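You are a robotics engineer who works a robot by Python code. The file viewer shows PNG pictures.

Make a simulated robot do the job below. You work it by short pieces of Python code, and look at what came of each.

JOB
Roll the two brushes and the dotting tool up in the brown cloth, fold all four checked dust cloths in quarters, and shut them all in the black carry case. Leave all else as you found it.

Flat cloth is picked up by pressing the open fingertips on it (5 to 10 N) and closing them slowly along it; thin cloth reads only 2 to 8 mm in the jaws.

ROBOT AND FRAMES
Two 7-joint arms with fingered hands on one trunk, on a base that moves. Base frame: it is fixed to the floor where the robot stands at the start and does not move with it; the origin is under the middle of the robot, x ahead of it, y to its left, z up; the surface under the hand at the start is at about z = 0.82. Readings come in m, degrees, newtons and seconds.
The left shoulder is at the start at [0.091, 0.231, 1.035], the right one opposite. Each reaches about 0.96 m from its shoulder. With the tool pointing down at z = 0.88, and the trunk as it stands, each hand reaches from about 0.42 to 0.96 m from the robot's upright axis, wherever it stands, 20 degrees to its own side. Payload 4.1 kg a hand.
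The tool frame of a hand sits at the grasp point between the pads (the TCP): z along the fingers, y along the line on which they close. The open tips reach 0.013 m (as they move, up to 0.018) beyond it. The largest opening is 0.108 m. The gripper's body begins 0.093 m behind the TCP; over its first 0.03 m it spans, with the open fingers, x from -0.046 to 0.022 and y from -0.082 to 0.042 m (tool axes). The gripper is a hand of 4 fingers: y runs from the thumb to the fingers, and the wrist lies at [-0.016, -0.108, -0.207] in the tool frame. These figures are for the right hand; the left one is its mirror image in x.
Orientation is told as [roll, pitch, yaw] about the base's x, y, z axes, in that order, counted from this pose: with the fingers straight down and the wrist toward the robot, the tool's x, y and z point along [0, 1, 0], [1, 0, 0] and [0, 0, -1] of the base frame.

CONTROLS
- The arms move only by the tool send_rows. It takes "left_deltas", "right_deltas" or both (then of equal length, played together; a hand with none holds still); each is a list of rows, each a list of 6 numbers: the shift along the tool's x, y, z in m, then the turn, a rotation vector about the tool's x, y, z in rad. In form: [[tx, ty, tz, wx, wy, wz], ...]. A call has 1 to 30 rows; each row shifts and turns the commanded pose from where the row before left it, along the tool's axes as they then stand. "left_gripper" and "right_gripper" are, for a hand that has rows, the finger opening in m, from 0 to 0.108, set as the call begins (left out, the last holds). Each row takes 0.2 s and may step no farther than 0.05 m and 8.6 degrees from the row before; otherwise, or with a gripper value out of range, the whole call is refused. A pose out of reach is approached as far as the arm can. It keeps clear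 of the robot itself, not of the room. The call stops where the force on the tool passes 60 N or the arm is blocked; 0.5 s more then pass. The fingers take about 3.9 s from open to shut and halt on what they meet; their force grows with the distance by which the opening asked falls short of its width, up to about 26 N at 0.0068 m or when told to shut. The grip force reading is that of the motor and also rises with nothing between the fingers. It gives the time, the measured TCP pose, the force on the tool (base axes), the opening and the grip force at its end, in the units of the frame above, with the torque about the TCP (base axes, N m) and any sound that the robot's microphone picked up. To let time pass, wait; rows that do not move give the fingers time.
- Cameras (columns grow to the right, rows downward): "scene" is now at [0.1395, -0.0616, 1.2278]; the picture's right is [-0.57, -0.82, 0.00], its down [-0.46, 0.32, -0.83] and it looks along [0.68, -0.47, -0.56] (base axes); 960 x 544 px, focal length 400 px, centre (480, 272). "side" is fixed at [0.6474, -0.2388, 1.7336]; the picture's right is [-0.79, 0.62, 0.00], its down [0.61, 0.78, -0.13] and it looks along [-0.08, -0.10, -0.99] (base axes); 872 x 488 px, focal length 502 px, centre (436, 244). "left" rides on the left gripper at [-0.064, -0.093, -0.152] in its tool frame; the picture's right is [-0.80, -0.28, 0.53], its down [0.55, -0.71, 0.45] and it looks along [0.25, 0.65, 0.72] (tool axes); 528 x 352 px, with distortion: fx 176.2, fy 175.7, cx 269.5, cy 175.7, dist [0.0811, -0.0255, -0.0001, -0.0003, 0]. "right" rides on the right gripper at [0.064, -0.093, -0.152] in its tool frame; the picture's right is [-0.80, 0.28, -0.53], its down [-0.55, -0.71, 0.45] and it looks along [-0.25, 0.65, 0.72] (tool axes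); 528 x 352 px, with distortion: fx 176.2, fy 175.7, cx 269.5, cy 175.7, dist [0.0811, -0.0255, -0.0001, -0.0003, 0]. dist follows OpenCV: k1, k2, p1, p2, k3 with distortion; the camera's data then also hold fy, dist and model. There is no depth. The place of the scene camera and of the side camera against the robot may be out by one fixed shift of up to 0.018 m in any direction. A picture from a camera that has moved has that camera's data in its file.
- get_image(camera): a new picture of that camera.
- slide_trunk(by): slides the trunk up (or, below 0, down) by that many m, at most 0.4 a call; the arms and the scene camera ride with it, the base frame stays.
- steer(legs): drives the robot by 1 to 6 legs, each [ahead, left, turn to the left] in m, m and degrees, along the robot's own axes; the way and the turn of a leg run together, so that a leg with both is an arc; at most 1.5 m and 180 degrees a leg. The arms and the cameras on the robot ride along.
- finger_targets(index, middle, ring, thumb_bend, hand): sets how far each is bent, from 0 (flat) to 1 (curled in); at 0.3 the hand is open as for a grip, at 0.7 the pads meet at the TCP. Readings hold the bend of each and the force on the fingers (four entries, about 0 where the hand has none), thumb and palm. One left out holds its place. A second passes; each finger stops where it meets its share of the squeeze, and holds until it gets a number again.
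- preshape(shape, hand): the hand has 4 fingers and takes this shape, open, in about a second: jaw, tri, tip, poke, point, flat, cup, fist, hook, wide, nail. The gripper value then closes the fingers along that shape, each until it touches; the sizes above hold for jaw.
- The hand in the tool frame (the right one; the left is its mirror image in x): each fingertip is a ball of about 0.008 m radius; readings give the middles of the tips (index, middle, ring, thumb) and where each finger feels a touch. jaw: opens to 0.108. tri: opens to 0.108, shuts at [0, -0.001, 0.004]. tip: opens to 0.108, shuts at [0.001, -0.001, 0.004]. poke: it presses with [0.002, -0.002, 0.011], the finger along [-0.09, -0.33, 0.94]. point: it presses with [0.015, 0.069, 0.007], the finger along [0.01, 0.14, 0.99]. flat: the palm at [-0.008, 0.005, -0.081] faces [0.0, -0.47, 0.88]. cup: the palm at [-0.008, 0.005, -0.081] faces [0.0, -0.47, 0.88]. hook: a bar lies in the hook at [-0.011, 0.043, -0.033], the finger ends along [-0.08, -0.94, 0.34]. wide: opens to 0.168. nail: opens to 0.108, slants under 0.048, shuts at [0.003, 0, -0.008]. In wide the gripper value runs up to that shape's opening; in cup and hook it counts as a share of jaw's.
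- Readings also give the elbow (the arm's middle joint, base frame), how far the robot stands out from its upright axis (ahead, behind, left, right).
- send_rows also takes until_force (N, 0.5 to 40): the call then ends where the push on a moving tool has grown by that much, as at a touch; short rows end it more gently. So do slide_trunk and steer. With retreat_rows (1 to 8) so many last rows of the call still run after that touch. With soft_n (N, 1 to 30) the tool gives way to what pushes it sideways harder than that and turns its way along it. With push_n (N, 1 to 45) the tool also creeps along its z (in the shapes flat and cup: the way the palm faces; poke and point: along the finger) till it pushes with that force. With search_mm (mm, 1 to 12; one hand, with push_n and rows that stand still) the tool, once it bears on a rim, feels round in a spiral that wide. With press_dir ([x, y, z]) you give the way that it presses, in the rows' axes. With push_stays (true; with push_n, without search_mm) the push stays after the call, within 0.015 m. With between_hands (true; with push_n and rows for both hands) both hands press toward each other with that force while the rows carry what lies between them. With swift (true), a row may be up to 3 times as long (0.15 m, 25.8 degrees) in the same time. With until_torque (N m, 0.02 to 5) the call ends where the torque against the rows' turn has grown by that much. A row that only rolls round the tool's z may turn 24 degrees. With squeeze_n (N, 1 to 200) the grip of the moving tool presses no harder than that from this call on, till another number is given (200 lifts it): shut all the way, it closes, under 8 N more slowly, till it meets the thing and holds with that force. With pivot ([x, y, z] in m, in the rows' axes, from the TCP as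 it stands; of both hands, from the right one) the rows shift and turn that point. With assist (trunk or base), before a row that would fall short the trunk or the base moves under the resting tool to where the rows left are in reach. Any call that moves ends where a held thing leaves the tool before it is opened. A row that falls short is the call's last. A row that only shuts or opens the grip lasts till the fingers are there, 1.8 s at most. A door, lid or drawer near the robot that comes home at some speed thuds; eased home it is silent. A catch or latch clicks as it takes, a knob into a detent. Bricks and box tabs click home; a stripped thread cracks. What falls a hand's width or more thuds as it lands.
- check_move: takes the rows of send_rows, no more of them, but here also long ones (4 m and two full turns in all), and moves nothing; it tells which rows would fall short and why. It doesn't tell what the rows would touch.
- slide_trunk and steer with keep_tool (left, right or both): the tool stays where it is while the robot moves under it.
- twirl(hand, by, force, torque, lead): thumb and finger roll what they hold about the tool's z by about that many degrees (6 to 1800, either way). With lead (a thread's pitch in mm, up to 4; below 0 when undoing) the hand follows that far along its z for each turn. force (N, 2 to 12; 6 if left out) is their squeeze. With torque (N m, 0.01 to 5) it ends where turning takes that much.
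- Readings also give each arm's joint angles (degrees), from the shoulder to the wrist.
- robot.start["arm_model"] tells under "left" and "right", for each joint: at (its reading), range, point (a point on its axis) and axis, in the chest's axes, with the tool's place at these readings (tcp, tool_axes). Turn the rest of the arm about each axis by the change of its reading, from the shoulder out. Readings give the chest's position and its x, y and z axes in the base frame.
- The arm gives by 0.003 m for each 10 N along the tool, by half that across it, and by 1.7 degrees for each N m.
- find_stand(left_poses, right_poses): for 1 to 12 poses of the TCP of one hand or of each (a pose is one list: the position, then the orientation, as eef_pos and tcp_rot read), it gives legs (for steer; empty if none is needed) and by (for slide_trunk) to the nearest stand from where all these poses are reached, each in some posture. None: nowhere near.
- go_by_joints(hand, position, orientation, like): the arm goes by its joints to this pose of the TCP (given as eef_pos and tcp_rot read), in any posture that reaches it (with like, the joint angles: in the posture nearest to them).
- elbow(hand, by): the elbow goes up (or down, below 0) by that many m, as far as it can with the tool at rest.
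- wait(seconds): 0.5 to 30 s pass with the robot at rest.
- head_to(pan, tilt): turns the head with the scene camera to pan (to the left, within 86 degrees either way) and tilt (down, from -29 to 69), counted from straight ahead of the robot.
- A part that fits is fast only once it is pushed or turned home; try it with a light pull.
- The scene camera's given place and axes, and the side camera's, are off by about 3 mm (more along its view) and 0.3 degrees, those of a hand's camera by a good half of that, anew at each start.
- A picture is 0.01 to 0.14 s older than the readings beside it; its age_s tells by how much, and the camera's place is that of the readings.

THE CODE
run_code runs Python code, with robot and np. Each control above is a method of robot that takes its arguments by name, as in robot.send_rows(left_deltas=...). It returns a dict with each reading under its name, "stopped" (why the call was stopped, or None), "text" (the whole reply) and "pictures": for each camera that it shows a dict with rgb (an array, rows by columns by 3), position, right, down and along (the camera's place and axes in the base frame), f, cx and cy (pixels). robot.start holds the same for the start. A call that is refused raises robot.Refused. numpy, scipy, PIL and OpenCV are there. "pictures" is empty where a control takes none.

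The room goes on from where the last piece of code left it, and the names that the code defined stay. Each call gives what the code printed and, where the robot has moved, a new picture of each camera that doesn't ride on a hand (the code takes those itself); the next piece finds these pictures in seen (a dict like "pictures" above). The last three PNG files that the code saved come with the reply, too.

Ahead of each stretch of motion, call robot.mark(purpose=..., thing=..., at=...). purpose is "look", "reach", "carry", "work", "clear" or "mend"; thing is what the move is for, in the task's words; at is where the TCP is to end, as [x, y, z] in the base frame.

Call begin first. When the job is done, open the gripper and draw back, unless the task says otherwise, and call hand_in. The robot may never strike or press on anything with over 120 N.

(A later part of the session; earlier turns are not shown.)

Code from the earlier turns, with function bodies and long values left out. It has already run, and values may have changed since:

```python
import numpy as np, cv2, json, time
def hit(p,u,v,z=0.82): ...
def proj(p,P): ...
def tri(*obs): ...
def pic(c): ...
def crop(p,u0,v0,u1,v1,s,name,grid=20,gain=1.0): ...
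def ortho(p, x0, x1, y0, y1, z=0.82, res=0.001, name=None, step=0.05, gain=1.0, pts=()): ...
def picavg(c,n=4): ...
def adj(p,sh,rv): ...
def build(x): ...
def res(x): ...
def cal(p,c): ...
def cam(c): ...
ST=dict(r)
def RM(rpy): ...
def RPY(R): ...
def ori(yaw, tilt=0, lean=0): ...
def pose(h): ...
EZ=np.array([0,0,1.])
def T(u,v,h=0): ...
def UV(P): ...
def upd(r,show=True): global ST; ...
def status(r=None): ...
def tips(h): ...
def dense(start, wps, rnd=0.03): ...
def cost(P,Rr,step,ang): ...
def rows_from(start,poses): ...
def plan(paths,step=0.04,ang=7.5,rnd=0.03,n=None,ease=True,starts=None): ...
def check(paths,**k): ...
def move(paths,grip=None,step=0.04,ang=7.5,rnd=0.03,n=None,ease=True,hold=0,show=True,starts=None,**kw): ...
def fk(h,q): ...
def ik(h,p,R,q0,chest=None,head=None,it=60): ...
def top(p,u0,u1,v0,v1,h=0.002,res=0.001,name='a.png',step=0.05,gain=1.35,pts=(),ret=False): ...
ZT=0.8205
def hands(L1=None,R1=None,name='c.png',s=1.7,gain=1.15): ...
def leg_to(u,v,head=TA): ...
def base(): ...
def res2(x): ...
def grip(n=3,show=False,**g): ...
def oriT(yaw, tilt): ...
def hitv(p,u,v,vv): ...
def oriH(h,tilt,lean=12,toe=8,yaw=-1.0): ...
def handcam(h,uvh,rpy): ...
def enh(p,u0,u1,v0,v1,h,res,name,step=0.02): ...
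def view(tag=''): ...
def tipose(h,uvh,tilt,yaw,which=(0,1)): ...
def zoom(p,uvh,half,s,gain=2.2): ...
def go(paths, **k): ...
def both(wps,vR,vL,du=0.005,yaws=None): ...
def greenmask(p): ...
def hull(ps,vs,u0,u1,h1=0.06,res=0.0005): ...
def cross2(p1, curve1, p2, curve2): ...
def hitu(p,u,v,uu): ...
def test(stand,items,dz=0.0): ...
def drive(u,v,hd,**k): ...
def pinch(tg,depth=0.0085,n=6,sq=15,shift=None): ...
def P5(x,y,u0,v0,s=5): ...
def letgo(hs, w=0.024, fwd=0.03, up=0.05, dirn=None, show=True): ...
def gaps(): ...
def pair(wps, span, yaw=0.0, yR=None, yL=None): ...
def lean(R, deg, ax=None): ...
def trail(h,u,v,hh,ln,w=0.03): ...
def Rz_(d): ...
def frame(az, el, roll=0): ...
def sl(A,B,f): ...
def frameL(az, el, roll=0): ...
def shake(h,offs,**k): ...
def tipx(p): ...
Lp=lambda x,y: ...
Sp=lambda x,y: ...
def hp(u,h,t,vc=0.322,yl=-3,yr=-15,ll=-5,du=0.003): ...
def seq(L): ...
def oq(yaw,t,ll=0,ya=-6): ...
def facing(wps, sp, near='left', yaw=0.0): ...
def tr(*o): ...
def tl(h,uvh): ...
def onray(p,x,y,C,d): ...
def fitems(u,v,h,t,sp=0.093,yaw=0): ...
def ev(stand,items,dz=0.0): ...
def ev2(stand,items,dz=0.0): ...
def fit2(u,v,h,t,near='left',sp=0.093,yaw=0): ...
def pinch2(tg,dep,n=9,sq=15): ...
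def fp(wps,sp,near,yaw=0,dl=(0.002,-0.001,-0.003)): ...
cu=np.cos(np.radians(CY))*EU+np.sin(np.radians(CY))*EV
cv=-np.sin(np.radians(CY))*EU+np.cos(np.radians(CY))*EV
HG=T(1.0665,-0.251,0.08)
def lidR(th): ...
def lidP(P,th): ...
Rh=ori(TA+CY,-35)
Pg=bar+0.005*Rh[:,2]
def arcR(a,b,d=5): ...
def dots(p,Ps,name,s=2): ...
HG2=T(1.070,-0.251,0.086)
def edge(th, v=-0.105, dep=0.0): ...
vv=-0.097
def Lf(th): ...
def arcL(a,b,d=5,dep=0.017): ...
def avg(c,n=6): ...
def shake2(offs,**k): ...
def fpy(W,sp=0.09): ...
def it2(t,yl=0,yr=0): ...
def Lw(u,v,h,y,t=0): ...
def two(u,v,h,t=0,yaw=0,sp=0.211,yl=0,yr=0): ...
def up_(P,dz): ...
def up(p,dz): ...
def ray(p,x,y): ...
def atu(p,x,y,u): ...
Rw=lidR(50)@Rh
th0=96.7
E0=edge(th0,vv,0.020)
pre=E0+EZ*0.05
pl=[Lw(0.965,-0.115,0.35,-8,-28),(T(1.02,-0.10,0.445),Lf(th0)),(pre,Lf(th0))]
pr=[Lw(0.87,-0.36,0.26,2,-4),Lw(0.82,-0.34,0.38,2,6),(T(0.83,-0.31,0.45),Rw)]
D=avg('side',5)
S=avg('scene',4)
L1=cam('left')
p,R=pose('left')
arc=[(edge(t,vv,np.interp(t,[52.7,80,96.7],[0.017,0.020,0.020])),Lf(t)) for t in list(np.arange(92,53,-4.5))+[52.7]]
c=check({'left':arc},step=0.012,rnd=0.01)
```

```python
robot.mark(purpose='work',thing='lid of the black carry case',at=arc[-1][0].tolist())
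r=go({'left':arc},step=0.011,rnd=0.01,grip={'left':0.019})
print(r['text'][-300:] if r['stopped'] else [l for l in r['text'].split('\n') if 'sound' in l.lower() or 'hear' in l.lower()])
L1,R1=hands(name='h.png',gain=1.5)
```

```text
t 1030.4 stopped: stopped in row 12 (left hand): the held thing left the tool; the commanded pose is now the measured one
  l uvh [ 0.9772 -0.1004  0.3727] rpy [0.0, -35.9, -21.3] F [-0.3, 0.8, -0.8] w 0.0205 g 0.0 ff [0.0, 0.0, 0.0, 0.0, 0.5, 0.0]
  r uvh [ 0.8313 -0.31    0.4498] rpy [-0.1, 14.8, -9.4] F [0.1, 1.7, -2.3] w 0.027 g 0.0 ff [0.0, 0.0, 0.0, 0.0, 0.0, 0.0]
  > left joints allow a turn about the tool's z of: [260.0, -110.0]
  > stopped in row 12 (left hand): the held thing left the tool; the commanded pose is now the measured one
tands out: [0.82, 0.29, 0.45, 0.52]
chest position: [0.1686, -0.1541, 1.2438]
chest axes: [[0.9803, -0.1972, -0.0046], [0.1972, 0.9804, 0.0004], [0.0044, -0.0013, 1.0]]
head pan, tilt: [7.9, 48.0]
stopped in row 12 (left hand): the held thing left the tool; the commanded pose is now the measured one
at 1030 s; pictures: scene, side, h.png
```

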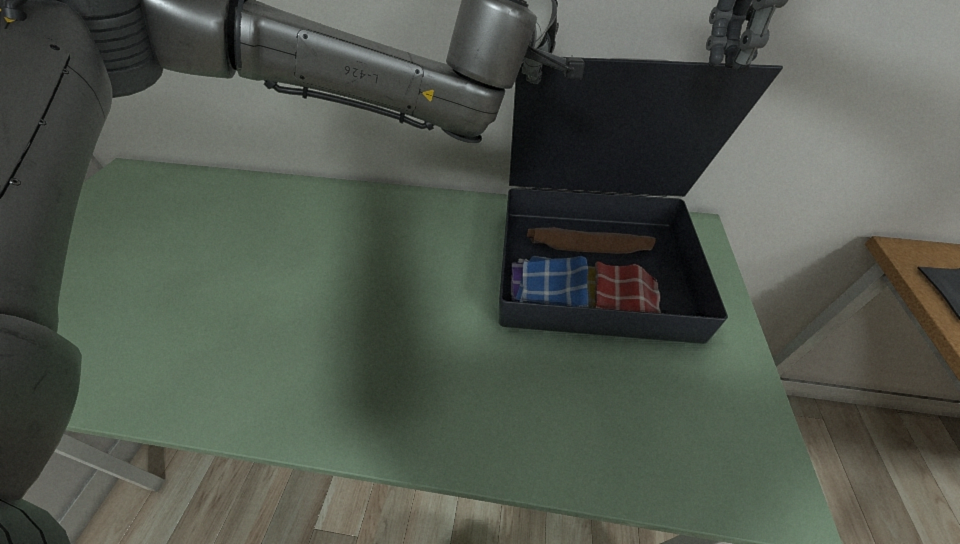

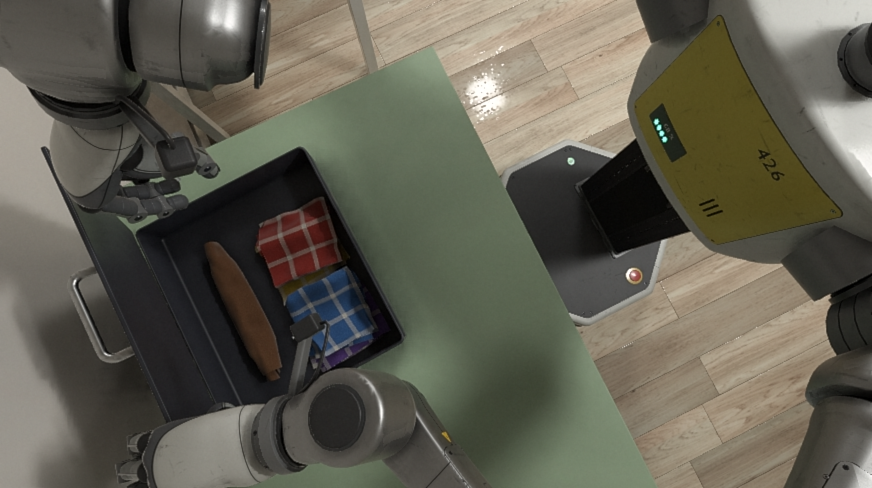

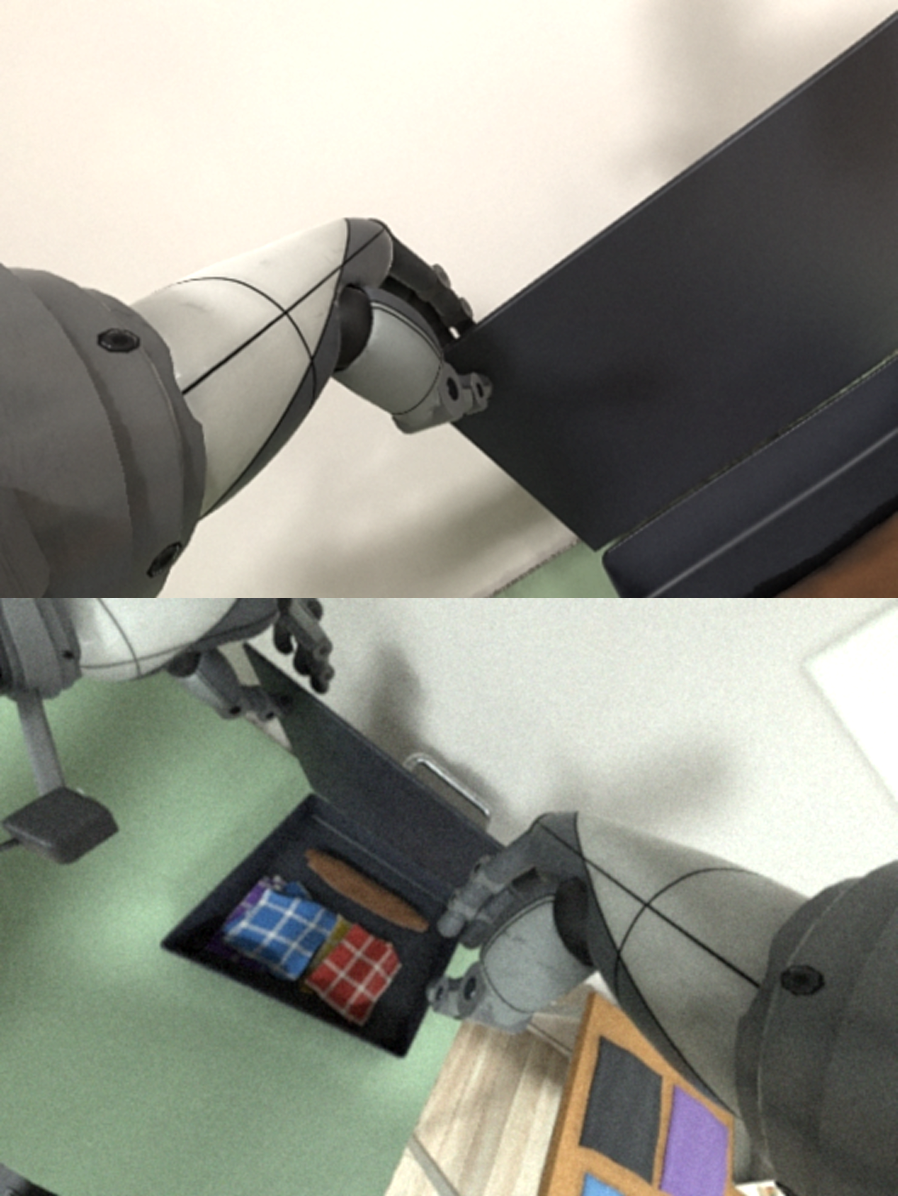

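```python
p,R=pose('left'); d=p-HG2; thn=np.degrees(np.arctan2(d[2],-d@cu)); print(thn,np.hypot(d[2],d@cu))
arc2=[(edge(t,vv,np.interp(t,[52.7,80],[0.017,0.020])),Lf(t)) for t in list(np.arange(thn-4,54,-4))+[52.7]]
r=go({'left':arc2},step=0.011,rnd=0.01)
L1,R1=hands(name='h.png',gain=1.5)
```

```text
73.03542071446735 0.29974323084302257
t 1033.0 stopped: None
  l uvh [ 0.8818 -0.1032  0.3264] rpy [0.3, -36.9, -21.5] F [0.4, 0.4, -0.5] w 0.0183 g 0.0 ff [0.0, 0.0, 0.0, 0.0, 1.4, 0.0]
  r uvh [ 0.8312 -0.31    0.45  ] rpy [-0.1, 14.8, -9.4] F [-1.3, 2.9, -0.9] w 0.027 g 0.0 ff [0.0, 0.0, 0.0, 0.0, 0.1, 0.1]
  > left joints allow a turn about the tool's z of: [250.0, -80.0]
at 1033 s; pictures: scene, side, h.png
```

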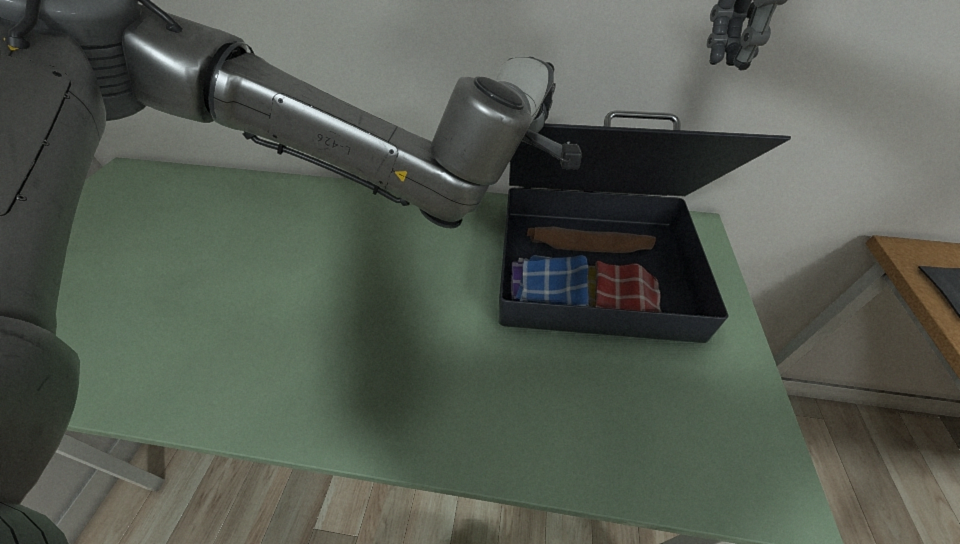

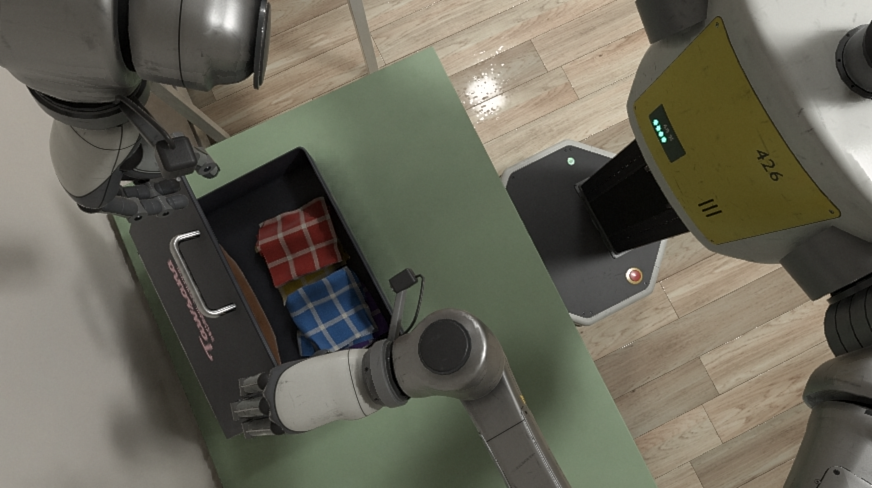

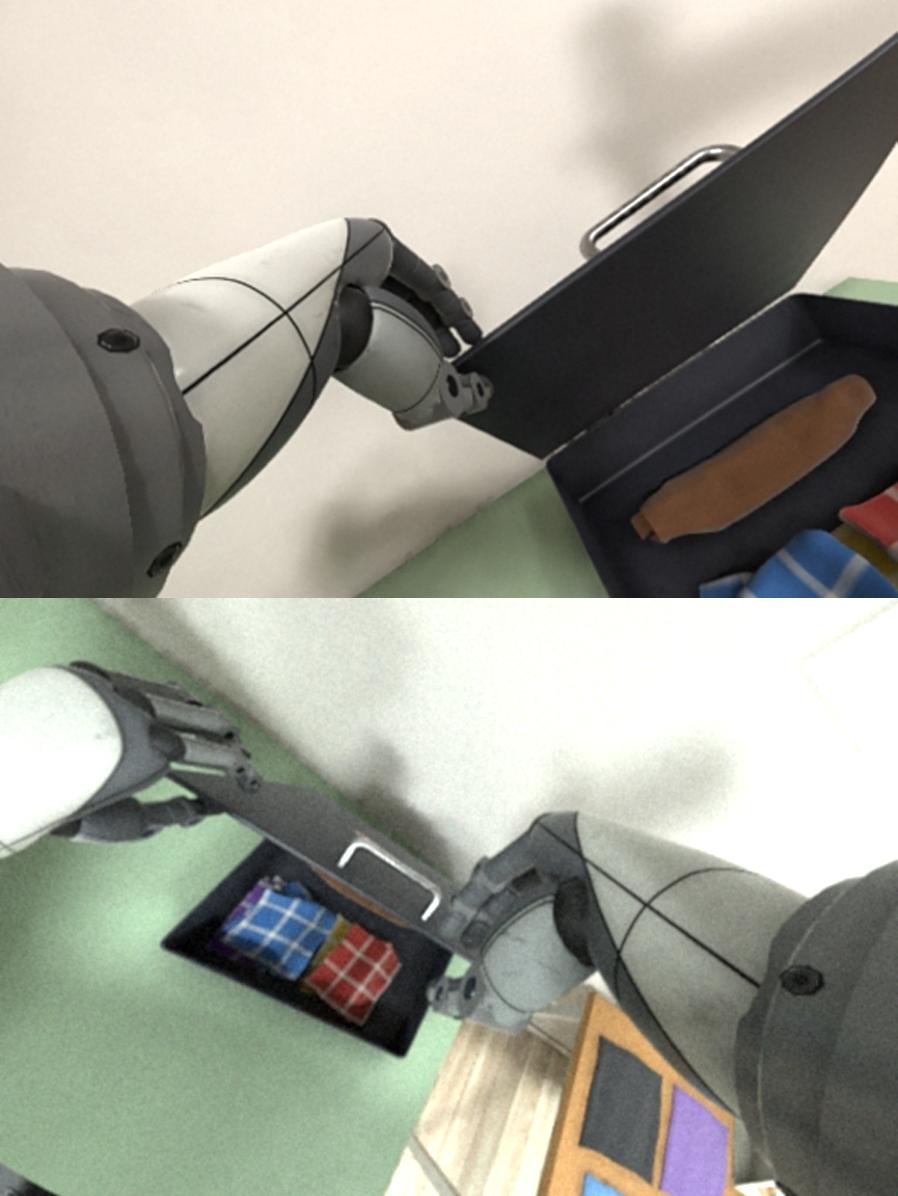

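```python
S=avg('scene',3); D=avg('side',3)
crop(S,595,100,695,140,9,'a.png',gain=1.5); crop(D,155,220,255,330,7,'b.png',gain=1.5); crop(L1,330,75,445,160,8,'c.png',gain=1.3)
```

```text
at 1033 s; pictures: a.png, b.png, c.png
```

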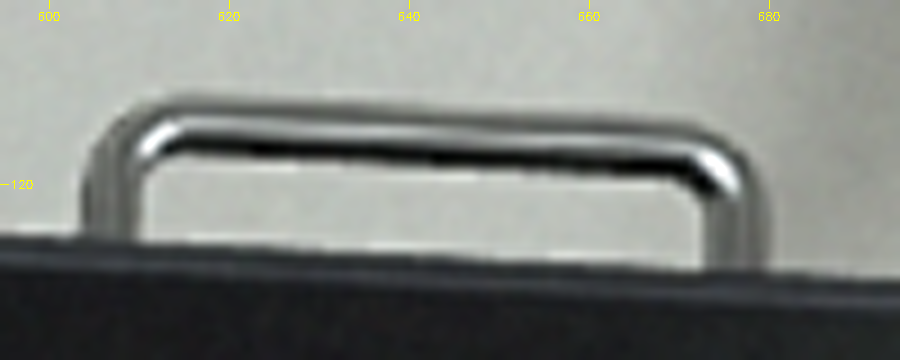

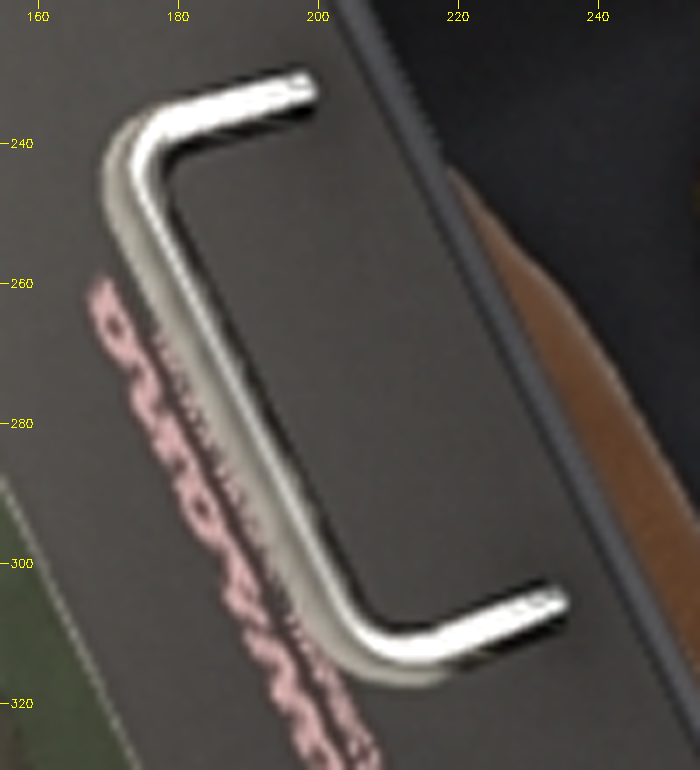

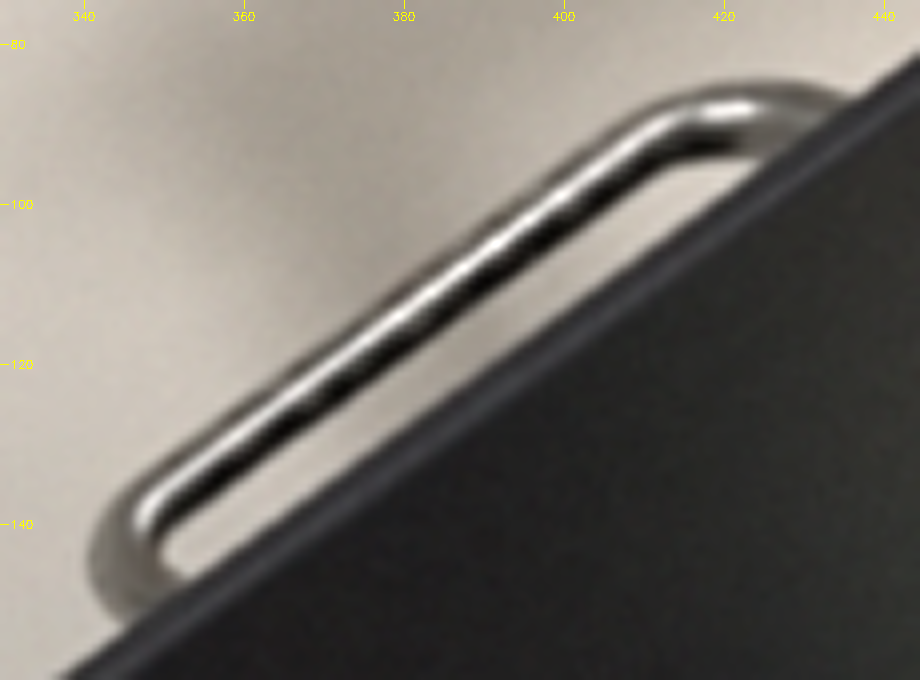

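```python
a=tr((S,607,112.7),(D,206,316)); b=tr((S,676.3,116.5),(D,170.5,239.5))
a2=tr((S,607,112.7),(D,206,316),(L1,342,141)); b2=tr((S,676.3,116.5),(D,170.5,239.5),(L1,417,88))
a3=tr((L1,342,141),(R1,356/1.7,(842-598)/1.7)); b3=tr((L1,417,88),(R1,440/1.7,(893-598)/1.7))
mid=(a2+b2)/2; print('bar mid',mid)
for t in (50,51.3,52): 
    G=lidP(Pg,t); R=lidR(t)@Rh; print(t,UV(G).round(4),'bar in tool',(R.T@(T(*mid)-G)).round(4))
B=T(*mid); print('bar at closed by HG2 (51.3)',UV(HG2+lidR(-51.3)@(B-HG2)),'by HG',UV(HG+lidR(-51.3)@(B-HG)))
dots(R1,[edge(t,v_) for t in (50,52,54) for v_ in (-0.2,-0.26,-0.32)]+[B],'a.png',2)
dots(D,[edge(t,v_) for t in (50,52,54) for v_ in (-0.2,-0.26,-0.32)]+[B],'b.png',1.5)
```

```text
[ 0.915 -0.207  0.333] [0.0009 0.0009]
[ 0.917 -0.306  0.333] [0.0013 0.0013]
[ 0.913 -0.208  0.335] [0.0027 0.0012 0.0035]
[ 0.917 -0.306  0.334] [0.0017 0.0011 0.0009]
[ 0.909 -0.209  0.337] [0.0009 0.0009]
[ 0.918 -0.307  0.333] [0.0014 0.0014]
bar mid [ 0.9147 -0.2572  0.3344]
50 [ 0.9081 -0.2575  0.3201] bar in tool [ 0.      0.0027 -0.0155]
51.3 [ 0.9136 -0.2573  0.3237] bar in tool [ 0.     -0.0019 -0.0106]
52 [ 0.9166 -0.2572  0.3255] bar in tool [ 0.     -0.0044 -0.0079]
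bar at closed by HG2 (51.3) [ 0.7792 -0.262   0.12  ] by HG [ 0.7732 -0.2622  0.1205]
at 1033 s; pictures: a.png, b.png
```

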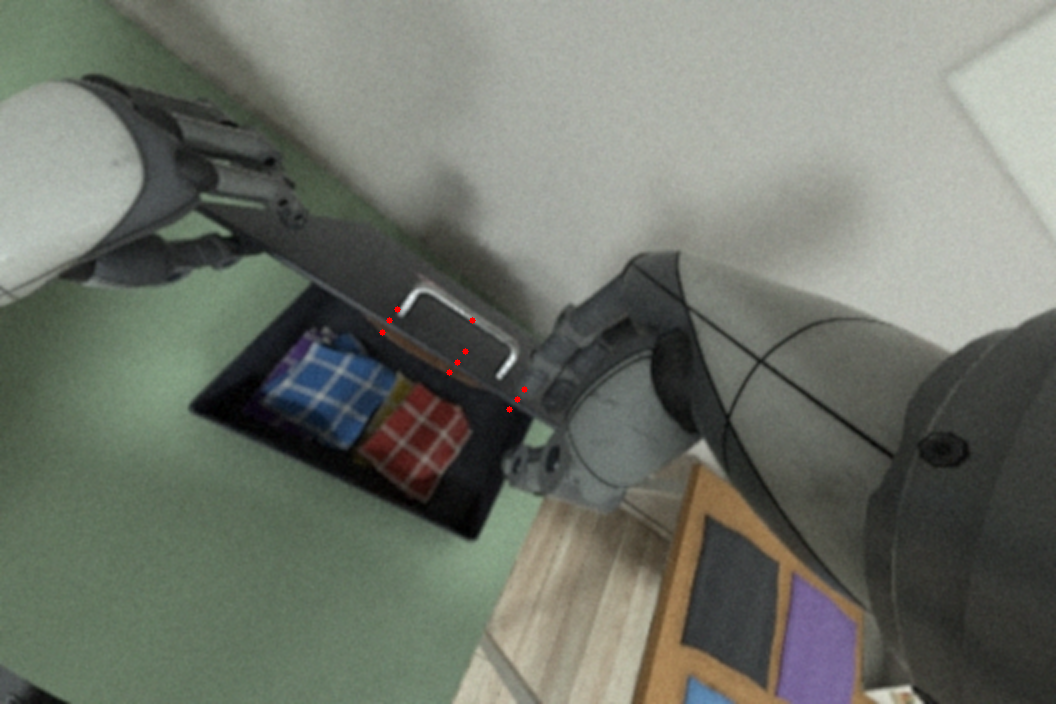

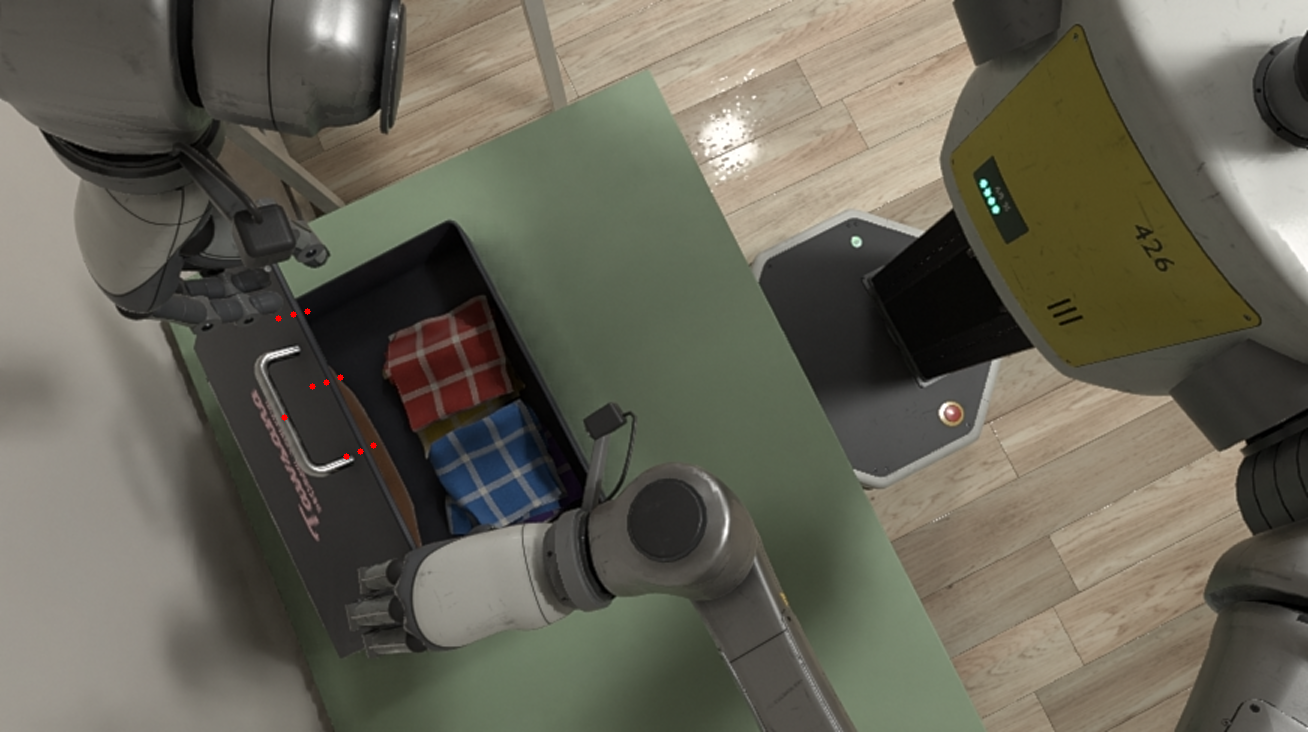

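```python
P0=robot.start['pictures']; print(list(P0))
S0=dict(P0['scene']); D0=dict(P0['side'])
Dn=robot.get_image(camera='side')['pictures']['side']; Sn=robot.get_image(camera='scene')['pictures']['scene']
offD=D['position']-Dn['position']; offS=S['position']-Sn['position']; print(offD,offS, D['along']-Dn['along'], S['along']-Sn['along'])
for k in ('position','right','down','along'): D0[k]=D[k]
S0['position']=np.array(S0['position'])+offS
Bc=HG2+lidR(-51.2)@(B-HG2); Bc1=HG+lidR(-51.2)@(B-HG)
for nm,p in (('a.png',S0),('b.png',D0)):
    x,y=np.array(proj(p,Bc)).ravel()[:2]; print(x,y,proj(p,Bc1))
    crop(p,int(x)-55,int(y)-45,int(x)+55,int(y)+45,8,nm,gain=1.5)
```

```text
['scene', 'right', 'left', 'side']
[-0.0037  0.008   0.0004] [-0.0032  0.0077  0.0045] [ 0.0004  0.0027 -0.0003] [-0.0068 -0.0005 -0.006 ]
461.36870527168253 197.66539763243983 [462.6624 198.6223]
331.61197878643947 245.0014241009958 [334.9054 243.1894]
at 1033 s; pictures: a.png, b.png
```

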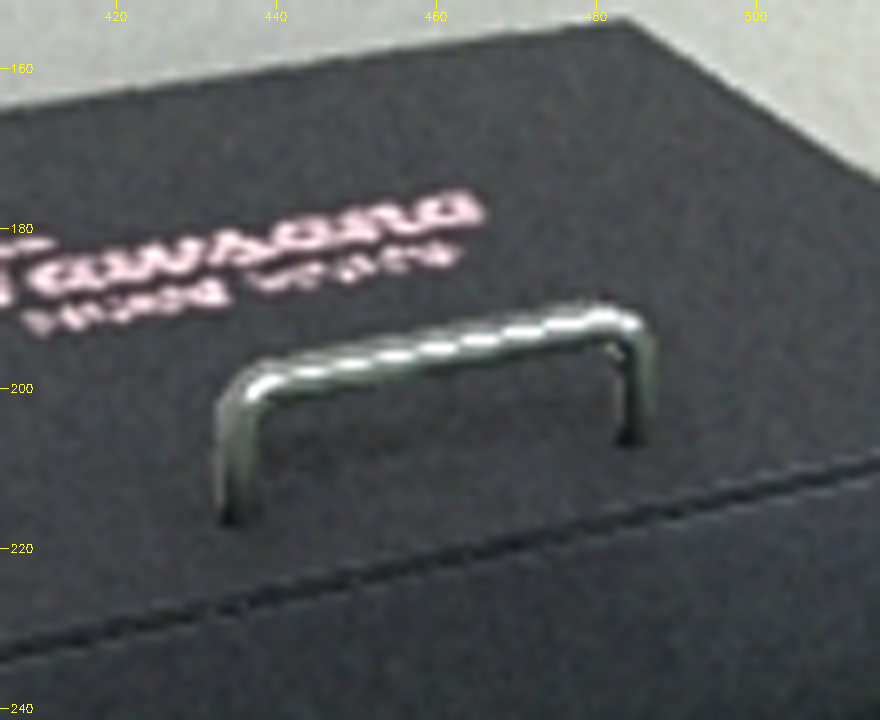

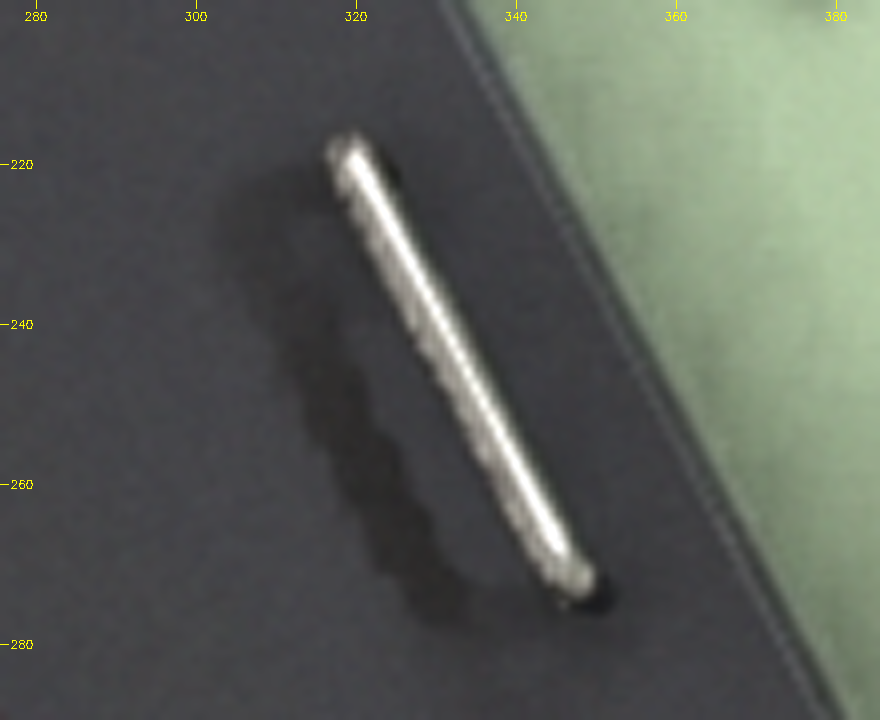

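```python
HM=(2*HG2+HG)/3; Rg=lidR(51.2)@Rh; G=B+Rg@np.array([0.003,0,0.009]); print(UV(G))
def arcH(ts): return [(HM+lidR(t-51.2)@(G-HM),lidR(t)@Rh) for t in ts]
pr=[(G-Rg[:,2]*0.075,Rg),(G-Rg[:,2]*0.03,Rg)]
c=check({'right':pr+[(G,Rg)]+arcH([45,38,30,22,14,7,0])})
print(UV(arcH([0])[0][0]))
if 'every row' in c['text']:
    robot.mark(purpose='reach',thing='handle of the black carry case',at=G.tolist())
    r=go({'right':pr},step=0.025,rnd=0.04,grip={'right':0.024})
    R1=cam('right'); crop(R1,150,110,350,280,5,'a.png',gain=1.3)
    print(ST['right_fingertips'])
    dots(R1,[B+cv*s for s in (-0.04,-0.02,0,0.02,0.04)],'b.png',2)
```

```text
[ 0.9121 -0.2543  0.3257]
13 rows: every row is in reach
right fingertips at the last pose, as now bent (base frame): [[0.736, -0.403, 0.943], [0.733, -0.421, 0.943], [0.729, -0.439, 0.947], [0.699, -0.407, 0.919]]
[ 0.7823 -0.2588  0.1133]
t 1035.7 stopped: None
  l uvh [ 0.8817 -0.1029  0.3263] rpy [0.3, -36.8, -21.5] F [-0.2, 0.4, -0.8] w 0.0195 g 0.1 ff [0.0, 0.0, 0.1, 0.0, 1.0, 0.1]
  r uvh [ 0.921  -0.2544  0.3556] rpy [0.0, 16.0, -9.4] F [0.7, 2.1, -1.7] w 0.0245 g 0.0 ff [0.1, 0.0, 0.0, 0.0, 0.0, 0.0]
  > right joints allow a turn about the tool's z of: [90.0, -90.0]
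[[0.0089, 0.0202, 0.0042], [-0.0098, 0.02, 0.0043], [-0.0268, 0.0198, 0.0005], [-0.0013, -0.0211, 0.003]]
at 1036 s; pictures: scene, side, a.png, b.png
```

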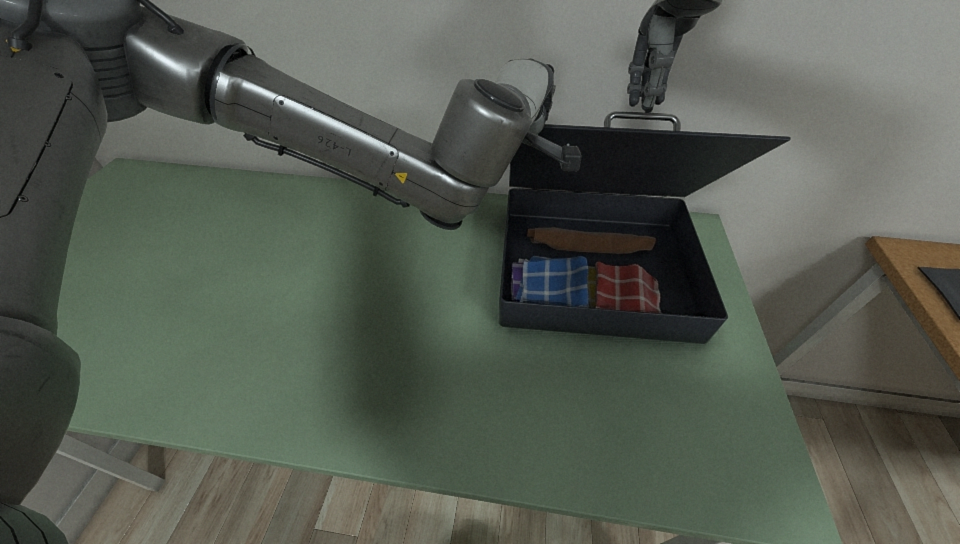

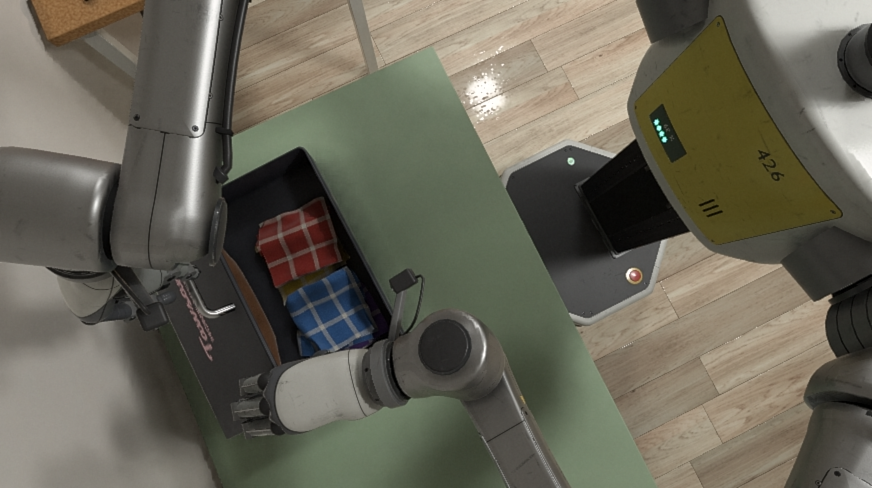

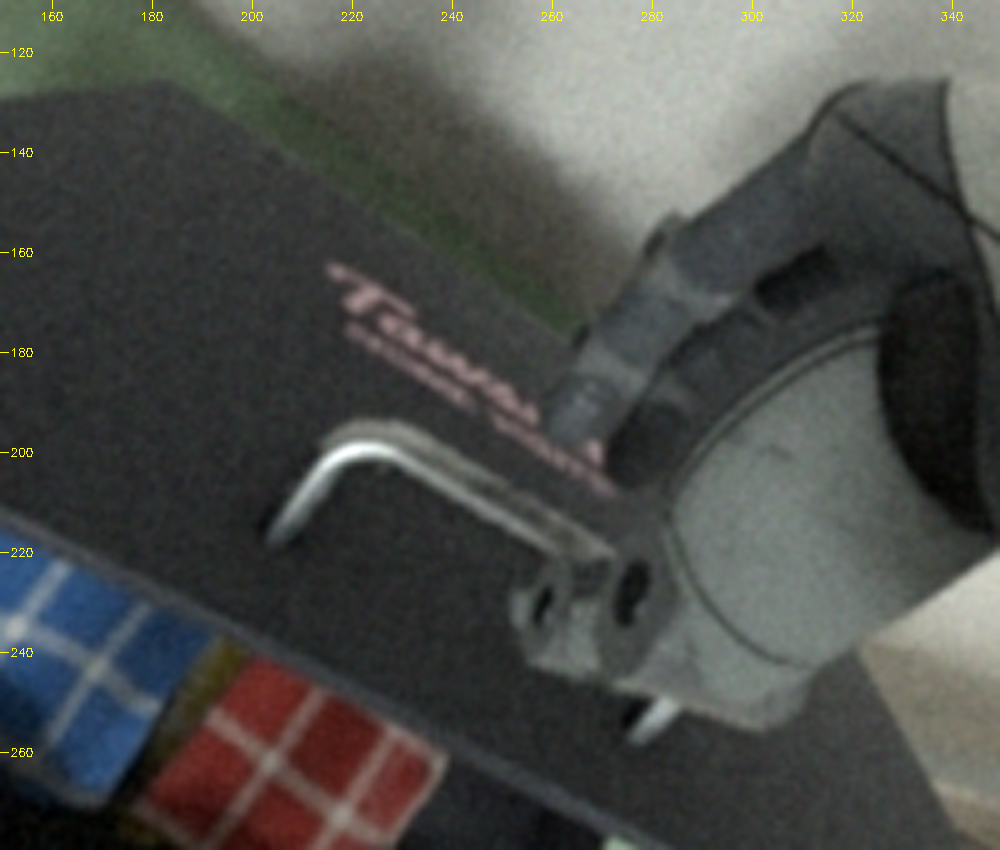

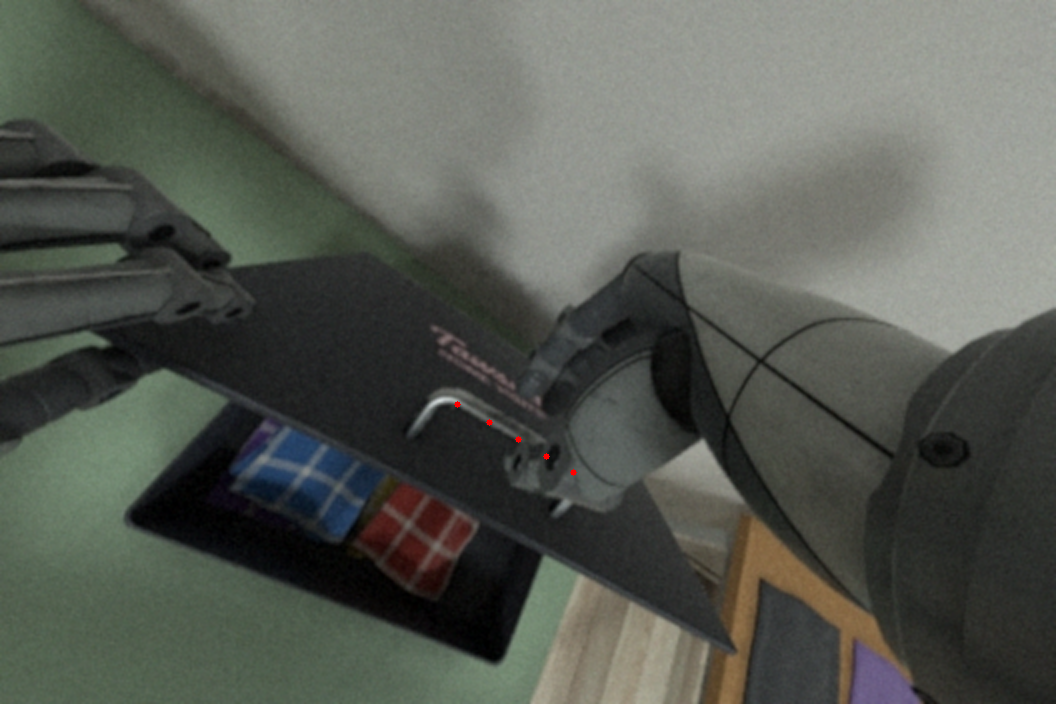

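```python
G=G+Rg[:,1]*0.0015
r=go({'right':[(G,Rg)]},step=0.009)
if not r['stopped']:
    r=grip(n=7,right=0.0,squeeze_n=20,show=True)
    print(ST['right_fingertips'],ST.get('right_touch'))
    L1,R1=hands(name='h.png',gain=1.3)
```

```text
t 1037.0 stopped: None
  l uvh [ 0.8819 -0.1029  0.3263] rpy [0.3, -36.8, -21.5] F [-0.5, 0.4, -0.4] w 0.0192 g 0.1 ff [0.0, 0.0, 0.1, 0.0, 1.0, 0.1]
  r uvh [ 0.9145 -0.2542  0.3266] rpy [0.0, 16.0, -9.4] F [-1.0, 2.8, -1.1] w 0.0245 g 0.2 ff [0.1, 0.1, 0.0, 0.0, 0.1, 0.0]
  > right joints allow a turn about the tool's z of: [100.0, -90.0]
t 1040.1 stopped: None
  l uvh [ 0.882  -0.1039  0.326 ] rpy [0.3, -36.8, -21.5] F [-0.2, 1.3, -0.1] w 0.0195 g 0.0 ff [0.0, 0.1, 0.0, 0.0, 0.0, 0.1]
  r uvh [ 0.9147 -0.2556  0.3245] rpy [0.0, 16.1, -9.7] F [0.1, 0.5, 0.0] w 0.0 g 20.0 ff [16.6, 0.0, 1.9, 0.1, 17.5, 0.1]
  > right joints allow a turn about the tool's z of: [100.0, -90.0]
[[0.0113, 0.0044, 0.0037], [-0.0096, 0.001, 0.0018], [-0.0272, 0.0038, 0.0011], [0.0016, -0.0048, 0.002]] [[0.0103, 0.0046, -0.0063], None, [-0.0272, 0.005, -0.0082], [0.0017, -0.0029, -0.0066]]
at 1040 s; pictures: scene, side, h.png
```

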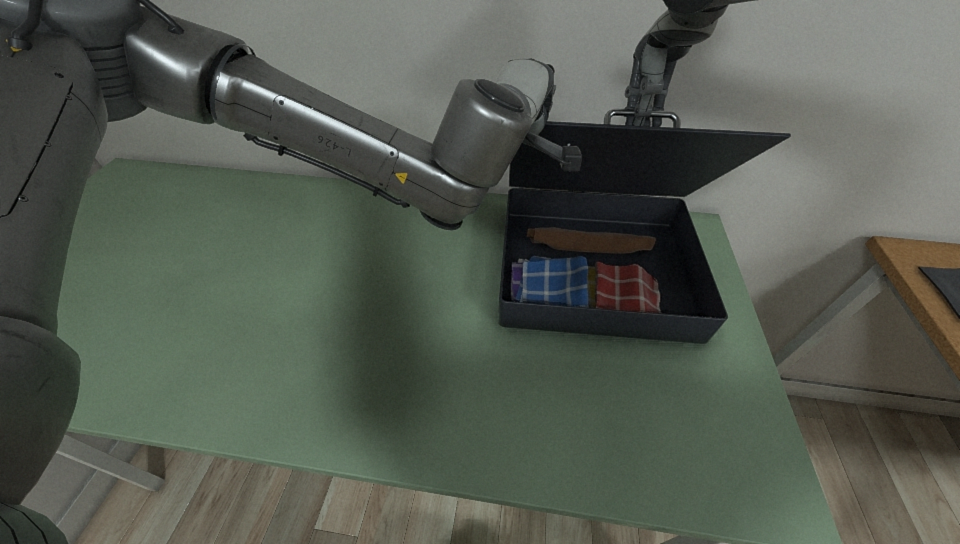

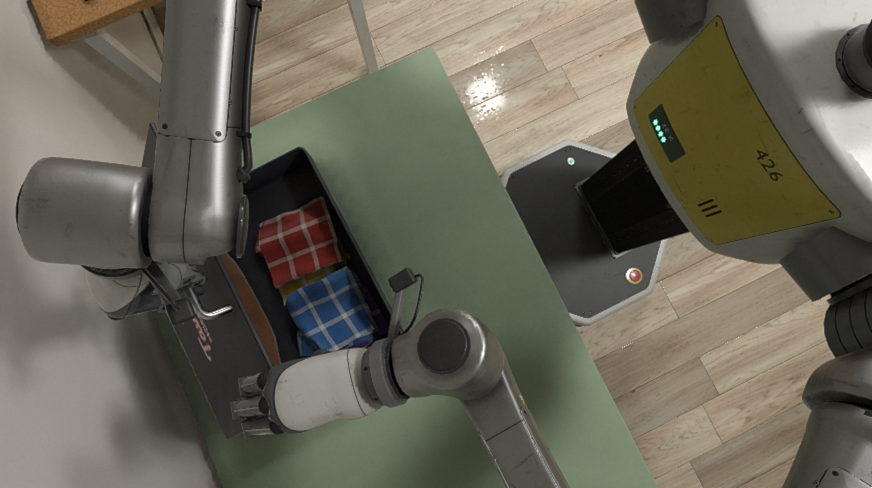

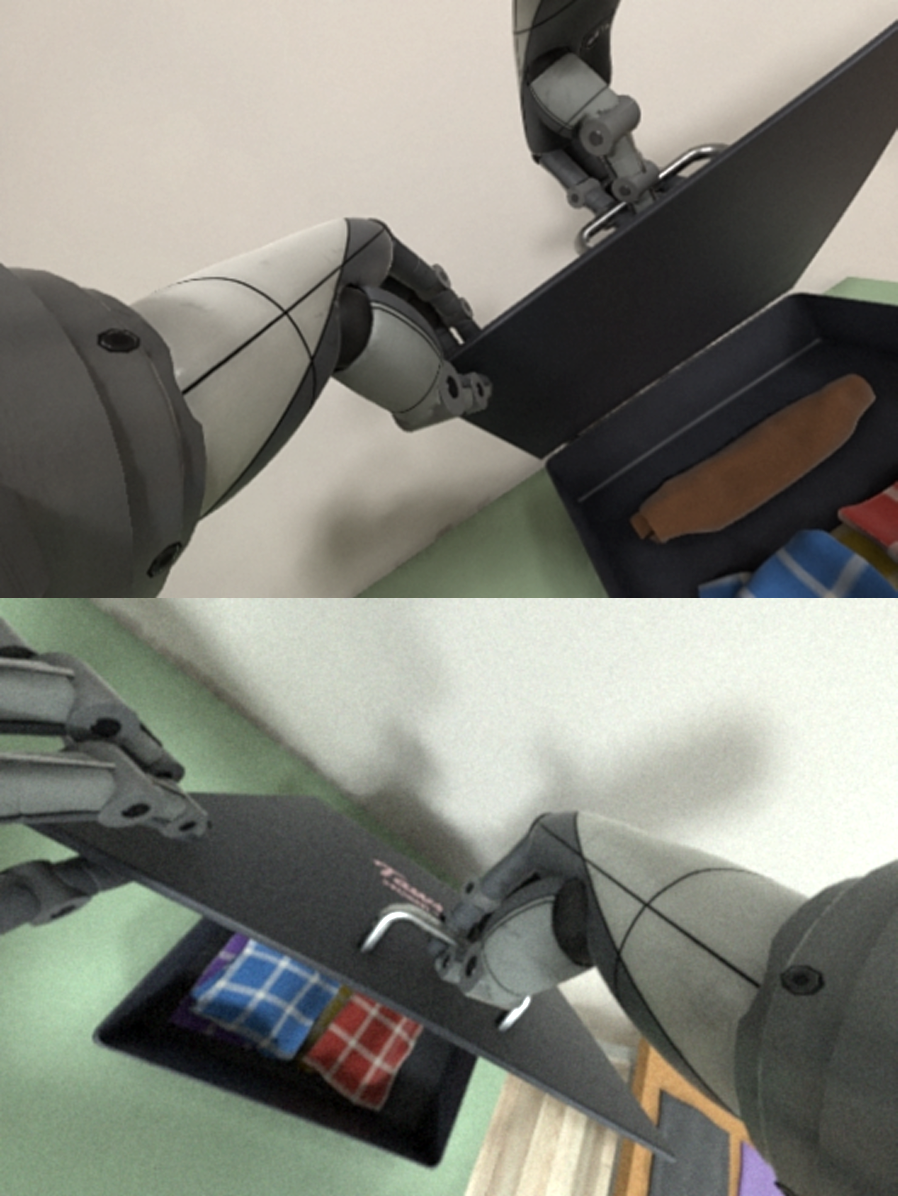

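```python
p,R=pose('left'); Lb=(p-R[:,2]*0.05,R)
ts=[51.2,49,43,37,31,25,19,13,7,3]
lw=[Lb,Lw(0.81,-0.075,0.385,-10,-36)]+[Lw(*np.array([0.81,-0.075,0.385])*(1-s)+np.array([0.66,0.12,0.30])*s,-10,-36+14*s) for s in (0.2,0.4,0.58,0.74,0.86,0.94,0.98,1.0)]
c=check({'left':lw,'right':arcH(ts)},step=0.022,rnd=0.01)
if 'every row' in c['text']:
    robot.mark(purpose='work',thing='lid of the black carry case',at=arcH([0])[0][0].tolist())
    r=go({'left':lw,'right':arcH(ts)},step=0.016,rnd=0.01)
    print([l for l in r['text'].split('\n') if 'sound' in l.lower() or 'hear' in l.lower()], ST.get('right_touch'))
    L1,R1=hands(name='h.png',gain=1.3)
```

```text
20 rows: left hand would fall short: row 12, 13, 14, 15, 16, 17, 18, 19 (row 12: the arm would meet the robot's body; short by 0.016 m and 1.0 degrees; the last pose is in reach with the trunk moved by -0.05 m; with assist the robot looks for a place from which the rows are in reach)
left fingertips at the last pose, as now bent (base frame): [[0.683, -0.026, 1.122], [0.69, -0.01, 1.122], [0.696, 0.007, 1.126], [0.656, -0.006, 1.11]]
right fingertips at the last pose, as now bent (base frame): [[0.727, -0.399, 0.949], [0.72, -0.419, 0.95], [0.719, -0.436, 0.953], [0.717, -0.406, 0.946]]
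at 1040 s; pictures: scene, side
```

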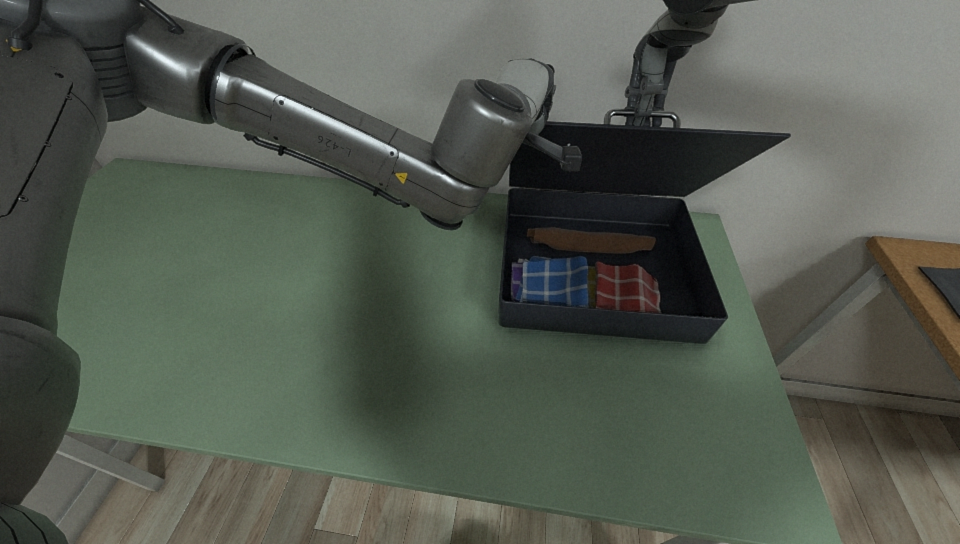

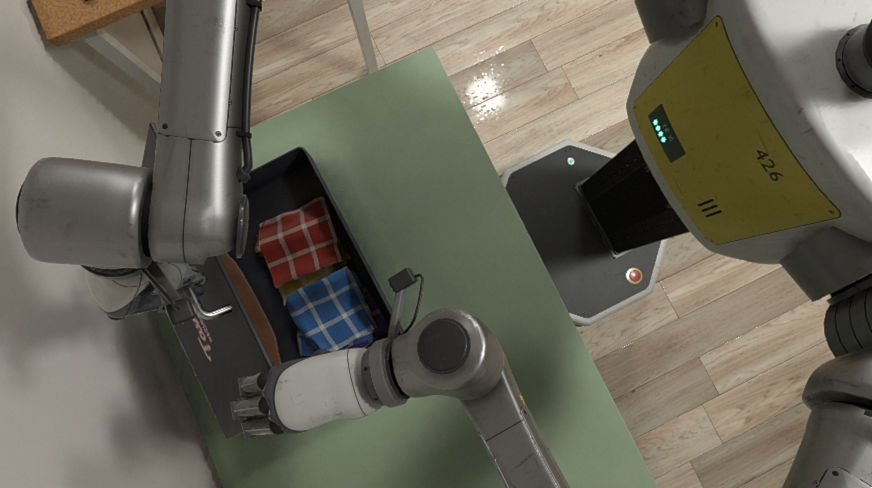

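```python
lw=[Lb,Lw(0.825,-0.075,0.385,-10,-36)]+[Lw(*np.array([0.825,-0.075,0.385])*(1-s)+np.array([0.75,0.14,0.30])*s,-10,-36+16*s) for s in (0.2,0.4,0.58,0.74,0.86,0.94,0.98,1.0)]
c=check({'left':lw,'right':arcH(ts)},step=0.022,rnd=0.01)
if 'every row' in c['text']:
    robot.mark(purpose='work',thing='lid of the black carry case',at=arcH([0])[0][0].tolist())
    r=go({'left':lw,'right':arcH(ts)},step=0.016,rnd=0.01,grip={'left':0.07})
    print([l for l in r['text'].split('\n') if 'sound' in l.lower() or 'hear' in l.lower()], ST.get('right_touch'))
    L1,R1=hands(name='h.png',gain=1.3)
```

```text
19 rows: every row is in reach
left fingertips at the last pose, as now bent (base frame): [[0.776, -0.025, 1.121], [0.782, -0.008, 1.121], [0.789, 0.009, 1.125], [0.748, -0.004, 1.11]]
right fingertips at the last pose, as now bent (base frame): [[0.726, -0.399, 0.949], [0.72, -0.419, 0.95], [0.718, -0.436, 0.953], [0.716, -0.406, 0.946]]
t 1046.4 stopped: None
  l uvh [0.7498 0.1398 0.2995] rpy [0.0, -20.2, -21.6] F [0.9, 0.0, -1.2] w 0.0682 g 0.0 ff [0.0, 0.0, 0.0, 0.0, 0.0, 0.0]
  r uvh [ 0.787  -0.259   0.1291] rpy [0.1, -32.2, -9.6] F [-0.2, -0.2, -0.5] w 0.0 g 19.9 ff [7.6, 0.1, 1.2, 0.0, 22.5, 0.0]
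  > left joints allow a turn about the tool's z of: [50.0, 0.0]
  > right joints allow a turn about the tool's z of: [50.0, -360.0]
[] [[0.0101, 0.0051, -0.0116], None, [-0.0291, 0.0026, -0.0085], [0.0015, -0.003, -0.004]]
at 1046 s; pictures: scene, side, h.png
```

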